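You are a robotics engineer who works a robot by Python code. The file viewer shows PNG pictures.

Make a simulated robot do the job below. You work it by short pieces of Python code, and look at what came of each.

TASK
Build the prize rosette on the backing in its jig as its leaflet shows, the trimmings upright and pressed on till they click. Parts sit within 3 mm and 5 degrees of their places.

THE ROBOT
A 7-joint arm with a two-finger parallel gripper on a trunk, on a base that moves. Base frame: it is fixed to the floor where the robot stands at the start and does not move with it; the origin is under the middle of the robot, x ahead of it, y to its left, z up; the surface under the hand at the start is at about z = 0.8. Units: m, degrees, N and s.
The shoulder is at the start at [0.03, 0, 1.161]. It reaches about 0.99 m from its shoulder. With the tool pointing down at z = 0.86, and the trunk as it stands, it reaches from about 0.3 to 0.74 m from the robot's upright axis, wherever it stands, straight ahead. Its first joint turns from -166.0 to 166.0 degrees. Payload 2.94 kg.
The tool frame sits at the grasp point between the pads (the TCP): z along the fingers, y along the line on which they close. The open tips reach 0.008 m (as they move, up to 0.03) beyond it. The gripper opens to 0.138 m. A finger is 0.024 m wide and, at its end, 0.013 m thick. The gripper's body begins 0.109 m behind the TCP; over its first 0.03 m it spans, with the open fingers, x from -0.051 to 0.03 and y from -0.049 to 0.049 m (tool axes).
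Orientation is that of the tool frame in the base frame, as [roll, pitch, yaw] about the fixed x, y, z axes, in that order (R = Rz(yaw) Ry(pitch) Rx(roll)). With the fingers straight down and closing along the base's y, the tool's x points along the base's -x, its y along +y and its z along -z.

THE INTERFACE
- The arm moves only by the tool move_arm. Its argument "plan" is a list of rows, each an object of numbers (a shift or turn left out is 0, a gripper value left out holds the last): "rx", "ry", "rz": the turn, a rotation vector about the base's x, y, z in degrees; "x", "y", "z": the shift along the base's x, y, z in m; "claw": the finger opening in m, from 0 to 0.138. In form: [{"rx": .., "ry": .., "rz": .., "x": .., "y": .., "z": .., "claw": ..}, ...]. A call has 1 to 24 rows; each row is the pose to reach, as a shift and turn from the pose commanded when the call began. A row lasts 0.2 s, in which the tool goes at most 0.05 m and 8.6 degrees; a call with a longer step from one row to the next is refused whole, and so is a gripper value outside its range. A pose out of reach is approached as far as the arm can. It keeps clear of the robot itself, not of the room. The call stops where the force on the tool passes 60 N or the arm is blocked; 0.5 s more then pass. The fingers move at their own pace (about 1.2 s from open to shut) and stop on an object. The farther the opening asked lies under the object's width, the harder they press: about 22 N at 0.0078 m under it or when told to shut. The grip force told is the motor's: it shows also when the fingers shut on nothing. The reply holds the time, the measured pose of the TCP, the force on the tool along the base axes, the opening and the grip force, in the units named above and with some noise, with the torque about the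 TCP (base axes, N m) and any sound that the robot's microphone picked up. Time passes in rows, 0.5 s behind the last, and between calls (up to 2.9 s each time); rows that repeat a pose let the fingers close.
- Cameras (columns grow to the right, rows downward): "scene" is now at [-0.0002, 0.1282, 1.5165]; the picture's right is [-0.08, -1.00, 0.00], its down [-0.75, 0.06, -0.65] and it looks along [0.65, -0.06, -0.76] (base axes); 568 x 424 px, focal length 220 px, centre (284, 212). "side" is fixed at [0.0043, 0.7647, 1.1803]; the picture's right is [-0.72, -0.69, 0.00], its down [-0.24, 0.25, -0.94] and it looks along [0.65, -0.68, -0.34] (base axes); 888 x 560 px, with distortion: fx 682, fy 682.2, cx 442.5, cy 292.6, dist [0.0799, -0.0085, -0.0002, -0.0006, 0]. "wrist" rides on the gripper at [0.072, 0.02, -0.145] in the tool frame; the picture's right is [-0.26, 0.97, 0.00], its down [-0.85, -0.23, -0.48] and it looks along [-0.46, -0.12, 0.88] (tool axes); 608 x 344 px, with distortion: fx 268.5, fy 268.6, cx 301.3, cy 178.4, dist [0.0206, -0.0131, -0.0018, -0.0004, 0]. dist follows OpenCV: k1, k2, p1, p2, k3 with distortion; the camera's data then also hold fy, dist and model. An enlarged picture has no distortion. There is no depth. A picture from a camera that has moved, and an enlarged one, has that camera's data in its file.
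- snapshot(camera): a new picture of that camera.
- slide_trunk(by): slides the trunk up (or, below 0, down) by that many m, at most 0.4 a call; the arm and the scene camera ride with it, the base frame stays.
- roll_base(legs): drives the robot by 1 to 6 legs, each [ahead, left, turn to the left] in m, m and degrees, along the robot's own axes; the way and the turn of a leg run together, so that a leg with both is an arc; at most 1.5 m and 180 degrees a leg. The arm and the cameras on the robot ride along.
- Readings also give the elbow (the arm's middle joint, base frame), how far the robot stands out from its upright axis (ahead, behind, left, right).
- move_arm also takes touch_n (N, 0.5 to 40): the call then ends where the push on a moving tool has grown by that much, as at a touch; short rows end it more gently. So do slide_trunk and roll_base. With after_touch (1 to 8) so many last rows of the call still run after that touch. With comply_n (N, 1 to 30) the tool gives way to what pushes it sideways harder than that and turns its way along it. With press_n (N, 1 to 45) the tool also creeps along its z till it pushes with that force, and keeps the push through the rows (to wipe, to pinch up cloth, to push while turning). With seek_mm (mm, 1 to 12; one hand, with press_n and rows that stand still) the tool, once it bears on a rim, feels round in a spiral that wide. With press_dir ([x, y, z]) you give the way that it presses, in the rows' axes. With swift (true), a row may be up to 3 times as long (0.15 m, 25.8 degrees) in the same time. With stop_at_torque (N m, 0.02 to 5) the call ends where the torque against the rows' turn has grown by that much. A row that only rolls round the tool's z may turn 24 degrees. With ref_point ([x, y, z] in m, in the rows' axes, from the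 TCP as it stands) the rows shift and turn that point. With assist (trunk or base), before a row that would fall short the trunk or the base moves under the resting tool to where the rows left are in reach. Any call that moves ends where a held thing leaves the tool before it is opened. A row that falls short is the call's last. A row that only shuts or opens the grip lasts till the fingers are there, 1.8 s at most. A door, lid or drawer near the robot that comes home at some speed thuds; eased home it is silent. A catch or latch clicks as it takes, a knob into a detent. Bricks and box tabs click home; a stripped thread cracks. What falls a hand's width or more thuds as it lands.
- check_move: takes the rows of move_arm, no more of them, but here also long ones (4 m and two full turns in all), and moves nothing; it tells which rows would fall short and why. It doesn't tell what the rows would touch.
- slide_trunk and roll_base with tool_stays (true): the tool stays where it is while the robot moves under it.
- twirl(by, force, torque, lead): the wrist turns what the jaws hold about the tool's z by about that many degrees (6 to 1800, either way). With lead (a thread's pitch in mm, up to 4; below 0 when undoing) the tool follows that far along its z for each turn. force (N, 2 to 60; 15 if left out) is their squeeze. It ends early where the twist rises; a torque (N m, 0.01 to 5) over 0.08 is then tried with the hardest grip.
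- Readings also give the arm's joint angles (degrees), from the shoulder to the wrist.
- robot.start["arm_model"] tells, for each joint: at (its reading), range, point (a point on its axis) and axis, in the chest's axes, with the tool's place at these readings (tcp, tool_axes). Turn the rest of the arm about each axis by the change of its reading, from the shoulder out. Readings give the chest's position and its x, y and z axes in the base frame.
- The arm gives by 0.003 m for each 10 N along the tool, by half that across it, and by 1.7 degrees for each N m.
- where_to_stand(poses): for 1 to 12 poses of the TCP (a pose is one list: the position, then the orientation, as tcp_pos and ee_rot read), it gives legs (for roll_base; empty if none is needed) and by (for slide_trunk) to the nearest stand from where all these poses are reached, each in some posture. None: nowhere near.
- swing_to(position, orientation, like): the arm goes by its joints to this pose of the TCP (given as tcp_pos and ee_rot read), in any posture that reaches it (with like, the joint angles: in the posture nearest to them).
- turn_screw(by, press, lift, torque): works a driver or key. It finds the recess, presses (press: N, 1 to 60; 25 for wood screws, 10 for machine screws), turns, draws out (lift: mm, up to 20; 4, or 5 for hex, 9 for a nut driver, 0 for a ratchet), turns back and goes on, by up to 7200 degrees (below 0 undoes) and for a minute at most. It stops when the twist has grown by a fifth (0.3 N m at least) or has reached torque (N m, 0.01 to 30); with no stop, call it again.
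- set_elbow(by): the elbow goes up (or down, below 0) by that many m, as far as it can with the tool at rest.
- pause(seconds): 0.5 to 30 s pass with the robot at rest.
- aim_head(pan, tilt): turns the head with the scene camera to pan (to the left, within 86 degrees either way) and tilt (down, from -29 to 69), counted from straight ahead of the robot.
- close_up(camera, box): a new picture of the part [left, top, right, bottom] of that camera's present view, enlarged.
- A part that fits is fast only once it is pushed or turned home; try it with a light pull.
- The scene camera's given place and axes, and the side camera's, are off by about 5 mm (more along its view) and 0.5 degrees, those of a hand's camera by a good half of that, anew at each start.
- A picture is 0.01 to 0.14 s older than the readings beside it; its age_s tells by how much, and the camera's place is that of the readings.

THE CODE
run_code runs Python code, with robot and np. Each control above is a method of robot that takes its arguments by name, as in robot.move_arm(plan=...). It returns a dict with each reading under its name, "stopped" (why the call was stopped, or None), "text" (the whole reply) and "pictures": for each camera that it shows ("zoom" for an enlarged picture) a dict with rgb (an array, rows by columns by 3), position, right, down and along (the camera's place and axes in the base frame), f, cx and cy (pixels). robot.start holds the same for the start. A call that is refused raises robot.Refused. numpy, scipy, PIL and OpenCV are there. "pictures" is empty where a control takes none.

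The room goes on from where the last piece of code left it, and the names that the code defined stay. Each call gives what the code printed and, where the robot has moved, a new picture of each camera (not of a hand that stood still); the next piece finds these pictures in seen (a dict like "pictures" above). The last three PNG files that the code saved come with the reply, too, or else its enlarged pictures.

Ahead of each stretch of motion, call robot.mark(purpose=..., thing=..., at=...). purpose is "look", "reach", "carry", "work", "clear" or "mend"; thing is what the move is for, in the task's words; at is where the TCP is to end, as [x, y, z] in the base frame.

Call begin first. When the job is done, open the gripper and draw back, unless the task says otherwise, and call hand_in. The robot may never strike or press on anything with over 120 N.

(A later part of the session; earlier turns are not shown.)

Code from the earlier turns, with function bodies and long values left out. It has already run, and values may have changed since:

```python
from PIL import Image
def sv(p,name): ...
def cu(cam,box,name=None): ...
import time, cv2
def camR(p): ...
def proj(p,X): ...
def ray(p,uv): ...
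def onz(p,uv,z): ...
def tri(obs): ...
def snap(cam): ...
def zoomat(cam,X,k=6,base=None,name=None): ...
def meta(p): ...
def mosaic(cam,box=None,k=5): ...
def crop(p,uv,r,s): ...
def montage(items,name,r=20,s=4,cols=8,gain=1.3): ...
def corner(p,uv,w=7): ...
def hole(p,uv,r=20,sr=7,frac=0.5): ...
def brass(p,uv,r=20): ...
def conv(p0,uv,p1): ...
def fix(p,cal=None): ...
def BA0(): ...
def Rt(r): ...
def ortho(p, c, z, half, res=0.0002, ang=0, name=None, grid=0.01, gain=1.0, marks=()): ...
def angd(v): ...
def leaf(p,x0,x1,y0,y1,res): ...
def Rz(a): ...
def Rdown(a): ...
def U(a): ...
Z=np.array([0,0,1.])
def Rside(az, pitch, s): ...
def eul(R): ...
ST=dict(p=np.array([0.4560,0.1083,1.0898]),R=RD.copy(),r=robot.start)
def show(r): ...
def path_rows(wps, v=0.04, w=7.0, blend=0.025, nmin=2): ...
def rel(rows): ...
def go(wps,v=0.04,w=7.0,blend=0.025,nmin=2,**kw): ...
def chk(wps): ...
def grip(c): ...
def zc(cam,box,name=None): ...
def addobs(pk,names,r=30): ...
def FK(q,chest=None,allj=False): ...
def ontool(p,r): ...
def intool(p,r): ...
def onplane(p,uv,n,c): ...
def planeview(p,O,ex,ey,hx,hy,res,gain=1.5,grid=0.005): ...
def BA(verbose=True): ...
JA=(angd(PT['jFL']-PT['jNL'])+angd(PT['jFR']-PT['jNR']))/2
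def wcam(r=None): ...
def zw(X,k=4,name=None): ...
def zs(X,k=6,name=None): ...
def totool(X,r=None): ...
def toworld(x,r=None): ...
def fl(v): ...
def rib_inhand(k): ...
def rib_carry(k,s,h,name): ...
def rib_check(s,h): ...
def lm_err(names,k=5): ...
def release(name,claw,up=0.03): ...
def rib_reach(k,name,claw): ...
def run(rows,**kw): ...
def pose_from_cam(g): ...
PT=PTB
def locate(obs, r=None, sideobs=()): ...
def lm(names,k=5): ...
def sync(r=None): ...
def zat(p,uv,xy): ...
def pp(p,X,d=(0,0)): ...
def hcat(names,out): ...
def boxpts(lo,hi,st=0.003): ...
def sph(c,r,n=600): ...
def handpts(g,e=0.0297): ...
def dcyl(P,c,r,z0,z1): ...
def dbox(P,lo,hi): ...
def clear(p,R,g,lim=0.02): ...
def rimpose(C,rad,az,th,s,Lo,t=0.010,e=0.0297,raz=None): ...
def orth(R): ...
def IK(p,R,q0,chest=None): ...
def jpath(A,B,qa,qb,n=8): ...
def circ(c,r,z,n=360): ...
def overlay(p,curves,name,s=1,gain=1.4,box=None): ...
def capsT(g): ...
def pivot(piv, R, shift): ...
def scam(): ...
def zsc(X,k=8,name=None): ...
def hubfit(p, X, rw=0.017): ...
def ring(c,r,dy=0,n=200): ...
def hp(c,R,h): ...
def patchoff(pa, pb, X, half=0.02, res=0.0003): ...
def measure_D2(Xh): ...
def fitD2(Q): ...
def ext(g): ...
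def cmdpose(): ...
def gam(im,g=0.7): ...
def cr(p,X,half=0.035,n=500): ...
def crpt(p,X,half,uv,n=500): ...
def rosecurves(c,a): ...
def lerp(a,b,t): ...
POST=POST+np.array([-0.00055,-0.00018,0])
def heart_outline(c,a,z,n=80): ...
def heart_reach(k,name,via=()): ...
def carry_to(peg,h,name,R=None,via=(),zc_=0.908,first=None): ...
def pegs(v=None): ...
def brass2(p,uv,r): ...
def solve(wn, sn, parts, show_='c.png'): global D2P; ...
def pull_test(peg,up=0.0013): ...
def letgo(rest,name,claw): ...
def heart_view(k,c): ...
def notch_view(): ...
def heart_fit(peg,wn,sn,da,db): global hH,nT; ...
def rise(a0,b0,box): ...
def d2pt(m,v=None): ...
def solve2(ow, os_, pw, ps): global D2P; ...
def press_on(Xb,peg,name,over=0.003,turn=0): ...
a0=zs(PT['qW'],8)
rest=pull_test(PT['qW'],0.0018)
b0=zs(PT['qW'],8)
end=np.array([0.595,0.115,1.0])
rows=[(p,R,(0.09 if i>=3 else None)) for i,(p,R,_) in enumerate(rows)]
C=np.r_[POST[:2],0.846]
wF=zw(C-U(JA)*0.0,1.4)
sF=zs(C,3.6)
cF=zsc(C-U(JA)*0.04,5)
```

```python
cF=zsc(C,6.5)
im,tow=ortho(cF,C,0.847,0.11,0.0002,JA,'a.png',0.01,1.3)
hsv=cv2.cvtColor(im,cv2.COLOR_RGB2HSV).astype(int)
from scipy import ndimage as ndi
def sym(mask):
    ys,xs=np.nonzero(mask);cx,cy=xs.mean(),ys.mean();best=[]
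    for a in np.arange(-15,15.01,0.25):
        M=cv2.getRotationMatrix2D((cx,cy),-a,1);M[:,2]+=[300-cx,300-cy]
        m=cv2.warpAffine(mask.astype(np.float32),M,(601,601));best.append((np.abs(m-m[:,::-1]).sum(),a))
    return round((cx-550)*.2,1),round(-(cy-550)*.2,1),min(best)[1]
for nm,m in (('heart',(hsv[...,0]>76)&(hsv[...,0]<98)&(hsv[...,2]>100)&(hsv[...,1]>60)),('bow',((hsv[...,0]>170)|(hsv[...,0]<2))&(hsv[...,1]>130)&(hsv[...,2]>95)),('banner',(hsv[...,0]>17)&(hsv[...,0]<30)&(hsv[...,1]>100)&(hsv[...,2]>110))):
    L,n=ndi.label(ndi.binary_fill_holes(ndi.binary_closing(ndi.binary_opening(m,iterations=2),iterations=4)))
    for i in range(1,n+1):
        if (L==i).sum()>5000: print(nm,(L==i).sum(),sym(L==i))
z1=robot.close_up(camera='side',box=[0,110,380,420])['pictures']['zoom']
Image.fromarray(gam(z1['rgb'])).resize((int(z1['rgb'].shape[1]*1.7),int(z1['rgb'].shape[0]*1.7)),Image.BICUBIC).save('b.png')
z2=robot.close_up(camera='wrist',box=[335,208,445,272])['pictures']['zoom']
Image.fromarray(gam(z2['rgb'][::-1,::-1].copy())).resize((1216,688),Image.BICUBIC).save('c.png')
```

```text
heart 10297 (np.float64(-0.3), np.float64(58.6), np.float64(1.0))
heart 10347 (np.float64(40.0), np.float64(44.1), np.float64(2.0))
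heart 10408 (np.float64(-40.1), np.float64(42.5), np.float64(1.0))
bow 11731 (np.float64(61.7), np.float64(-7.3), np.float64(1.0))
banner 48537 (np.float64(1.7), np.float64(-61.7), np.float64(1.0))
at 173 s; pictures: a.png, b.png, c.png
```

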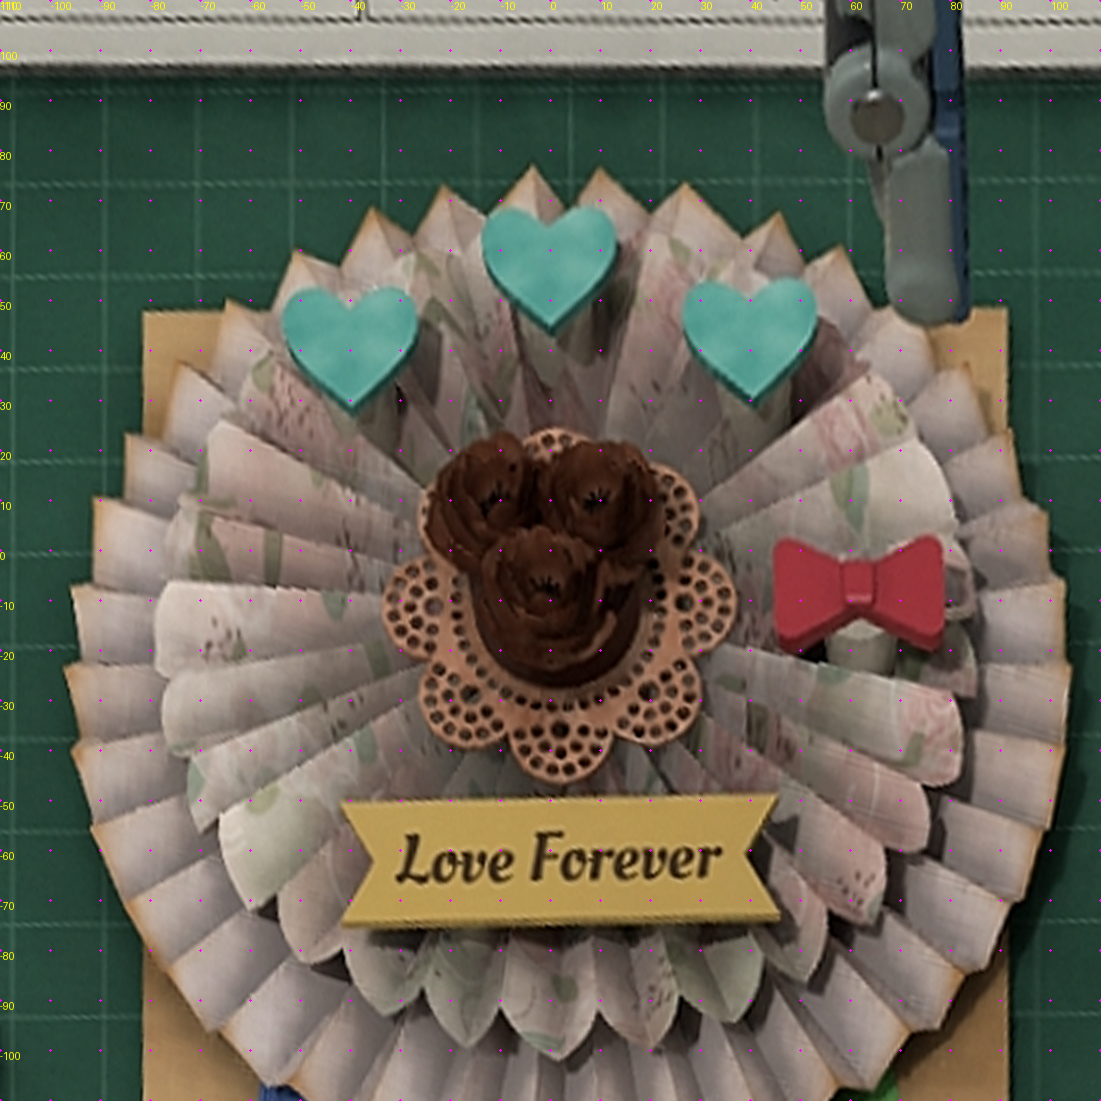

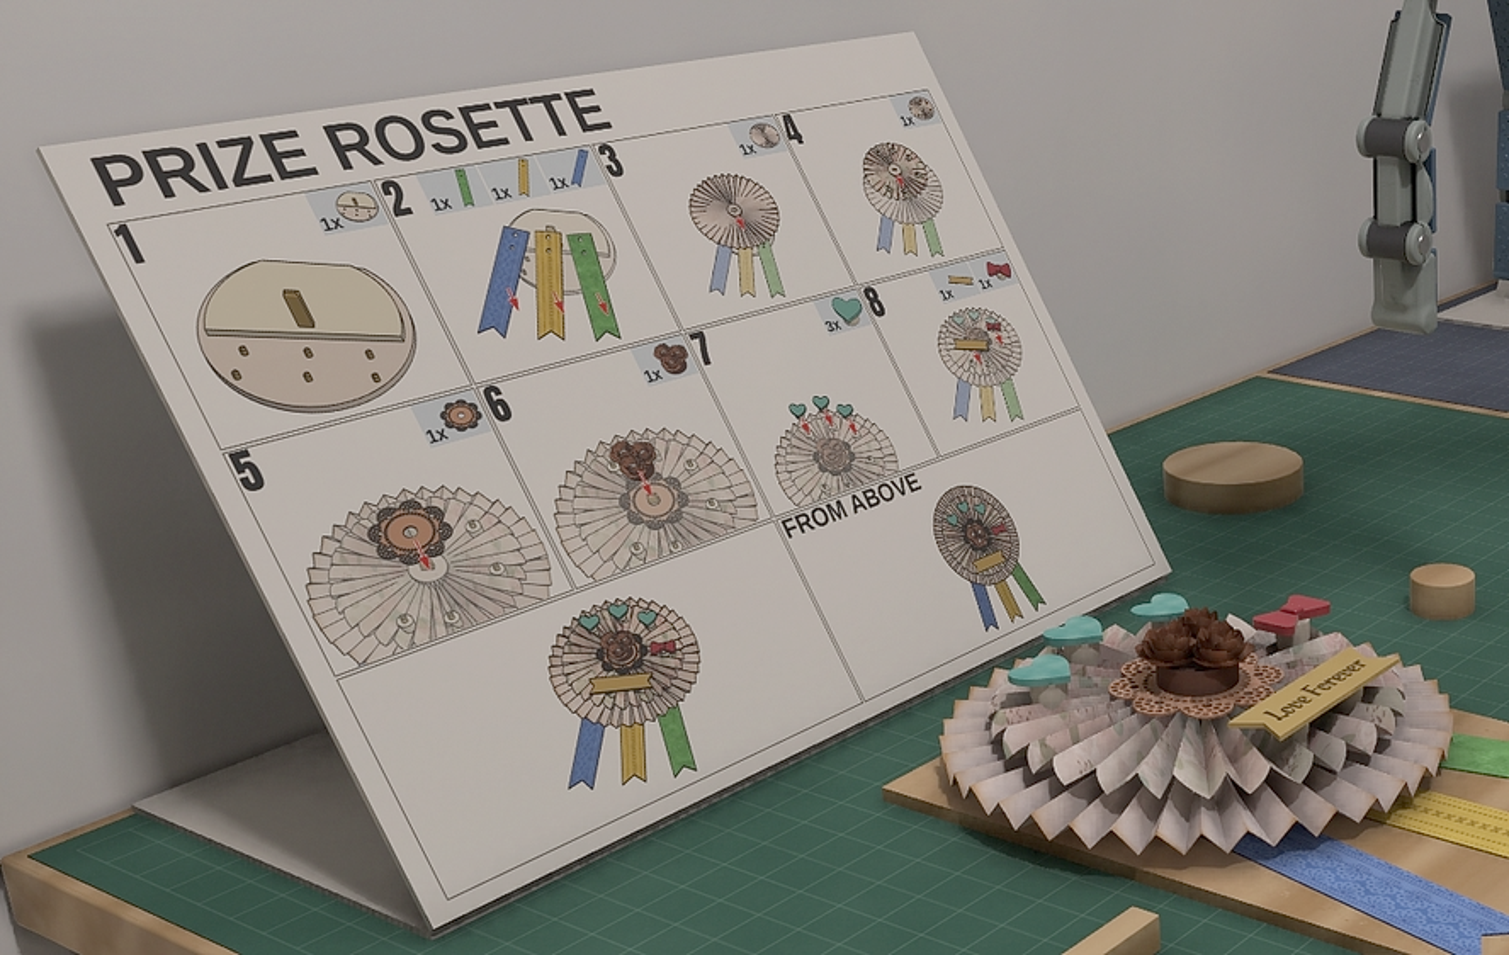

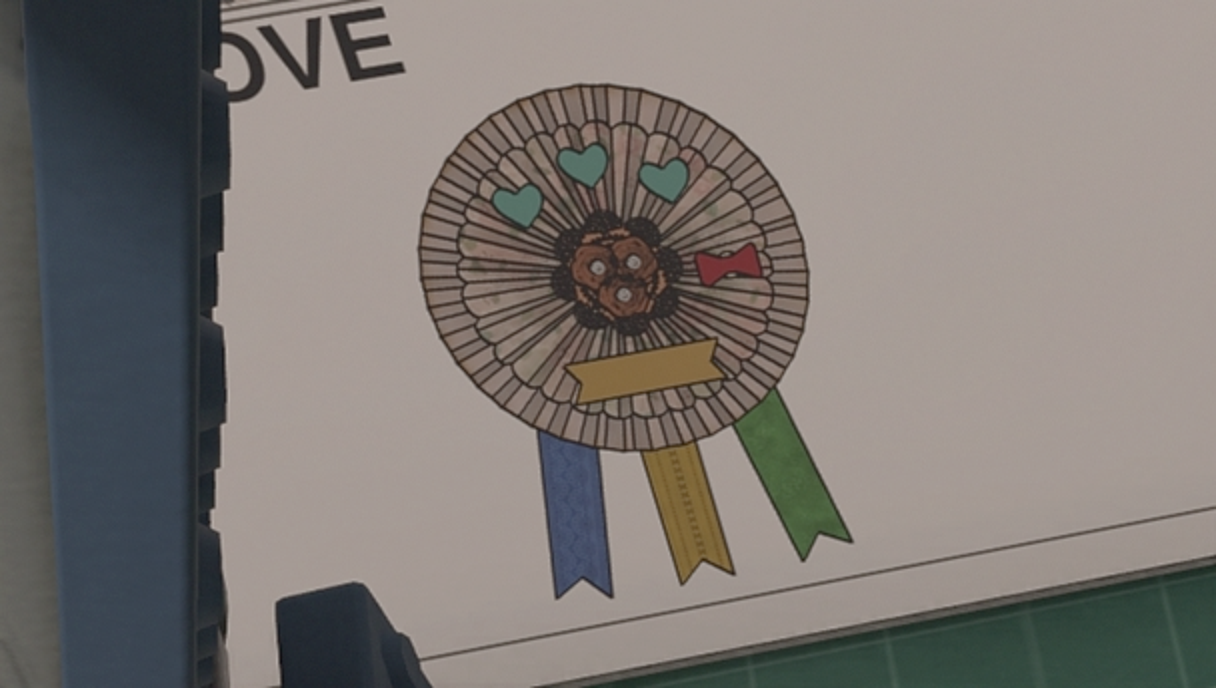

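Request:
hand_in()

```text
Handed in.
```

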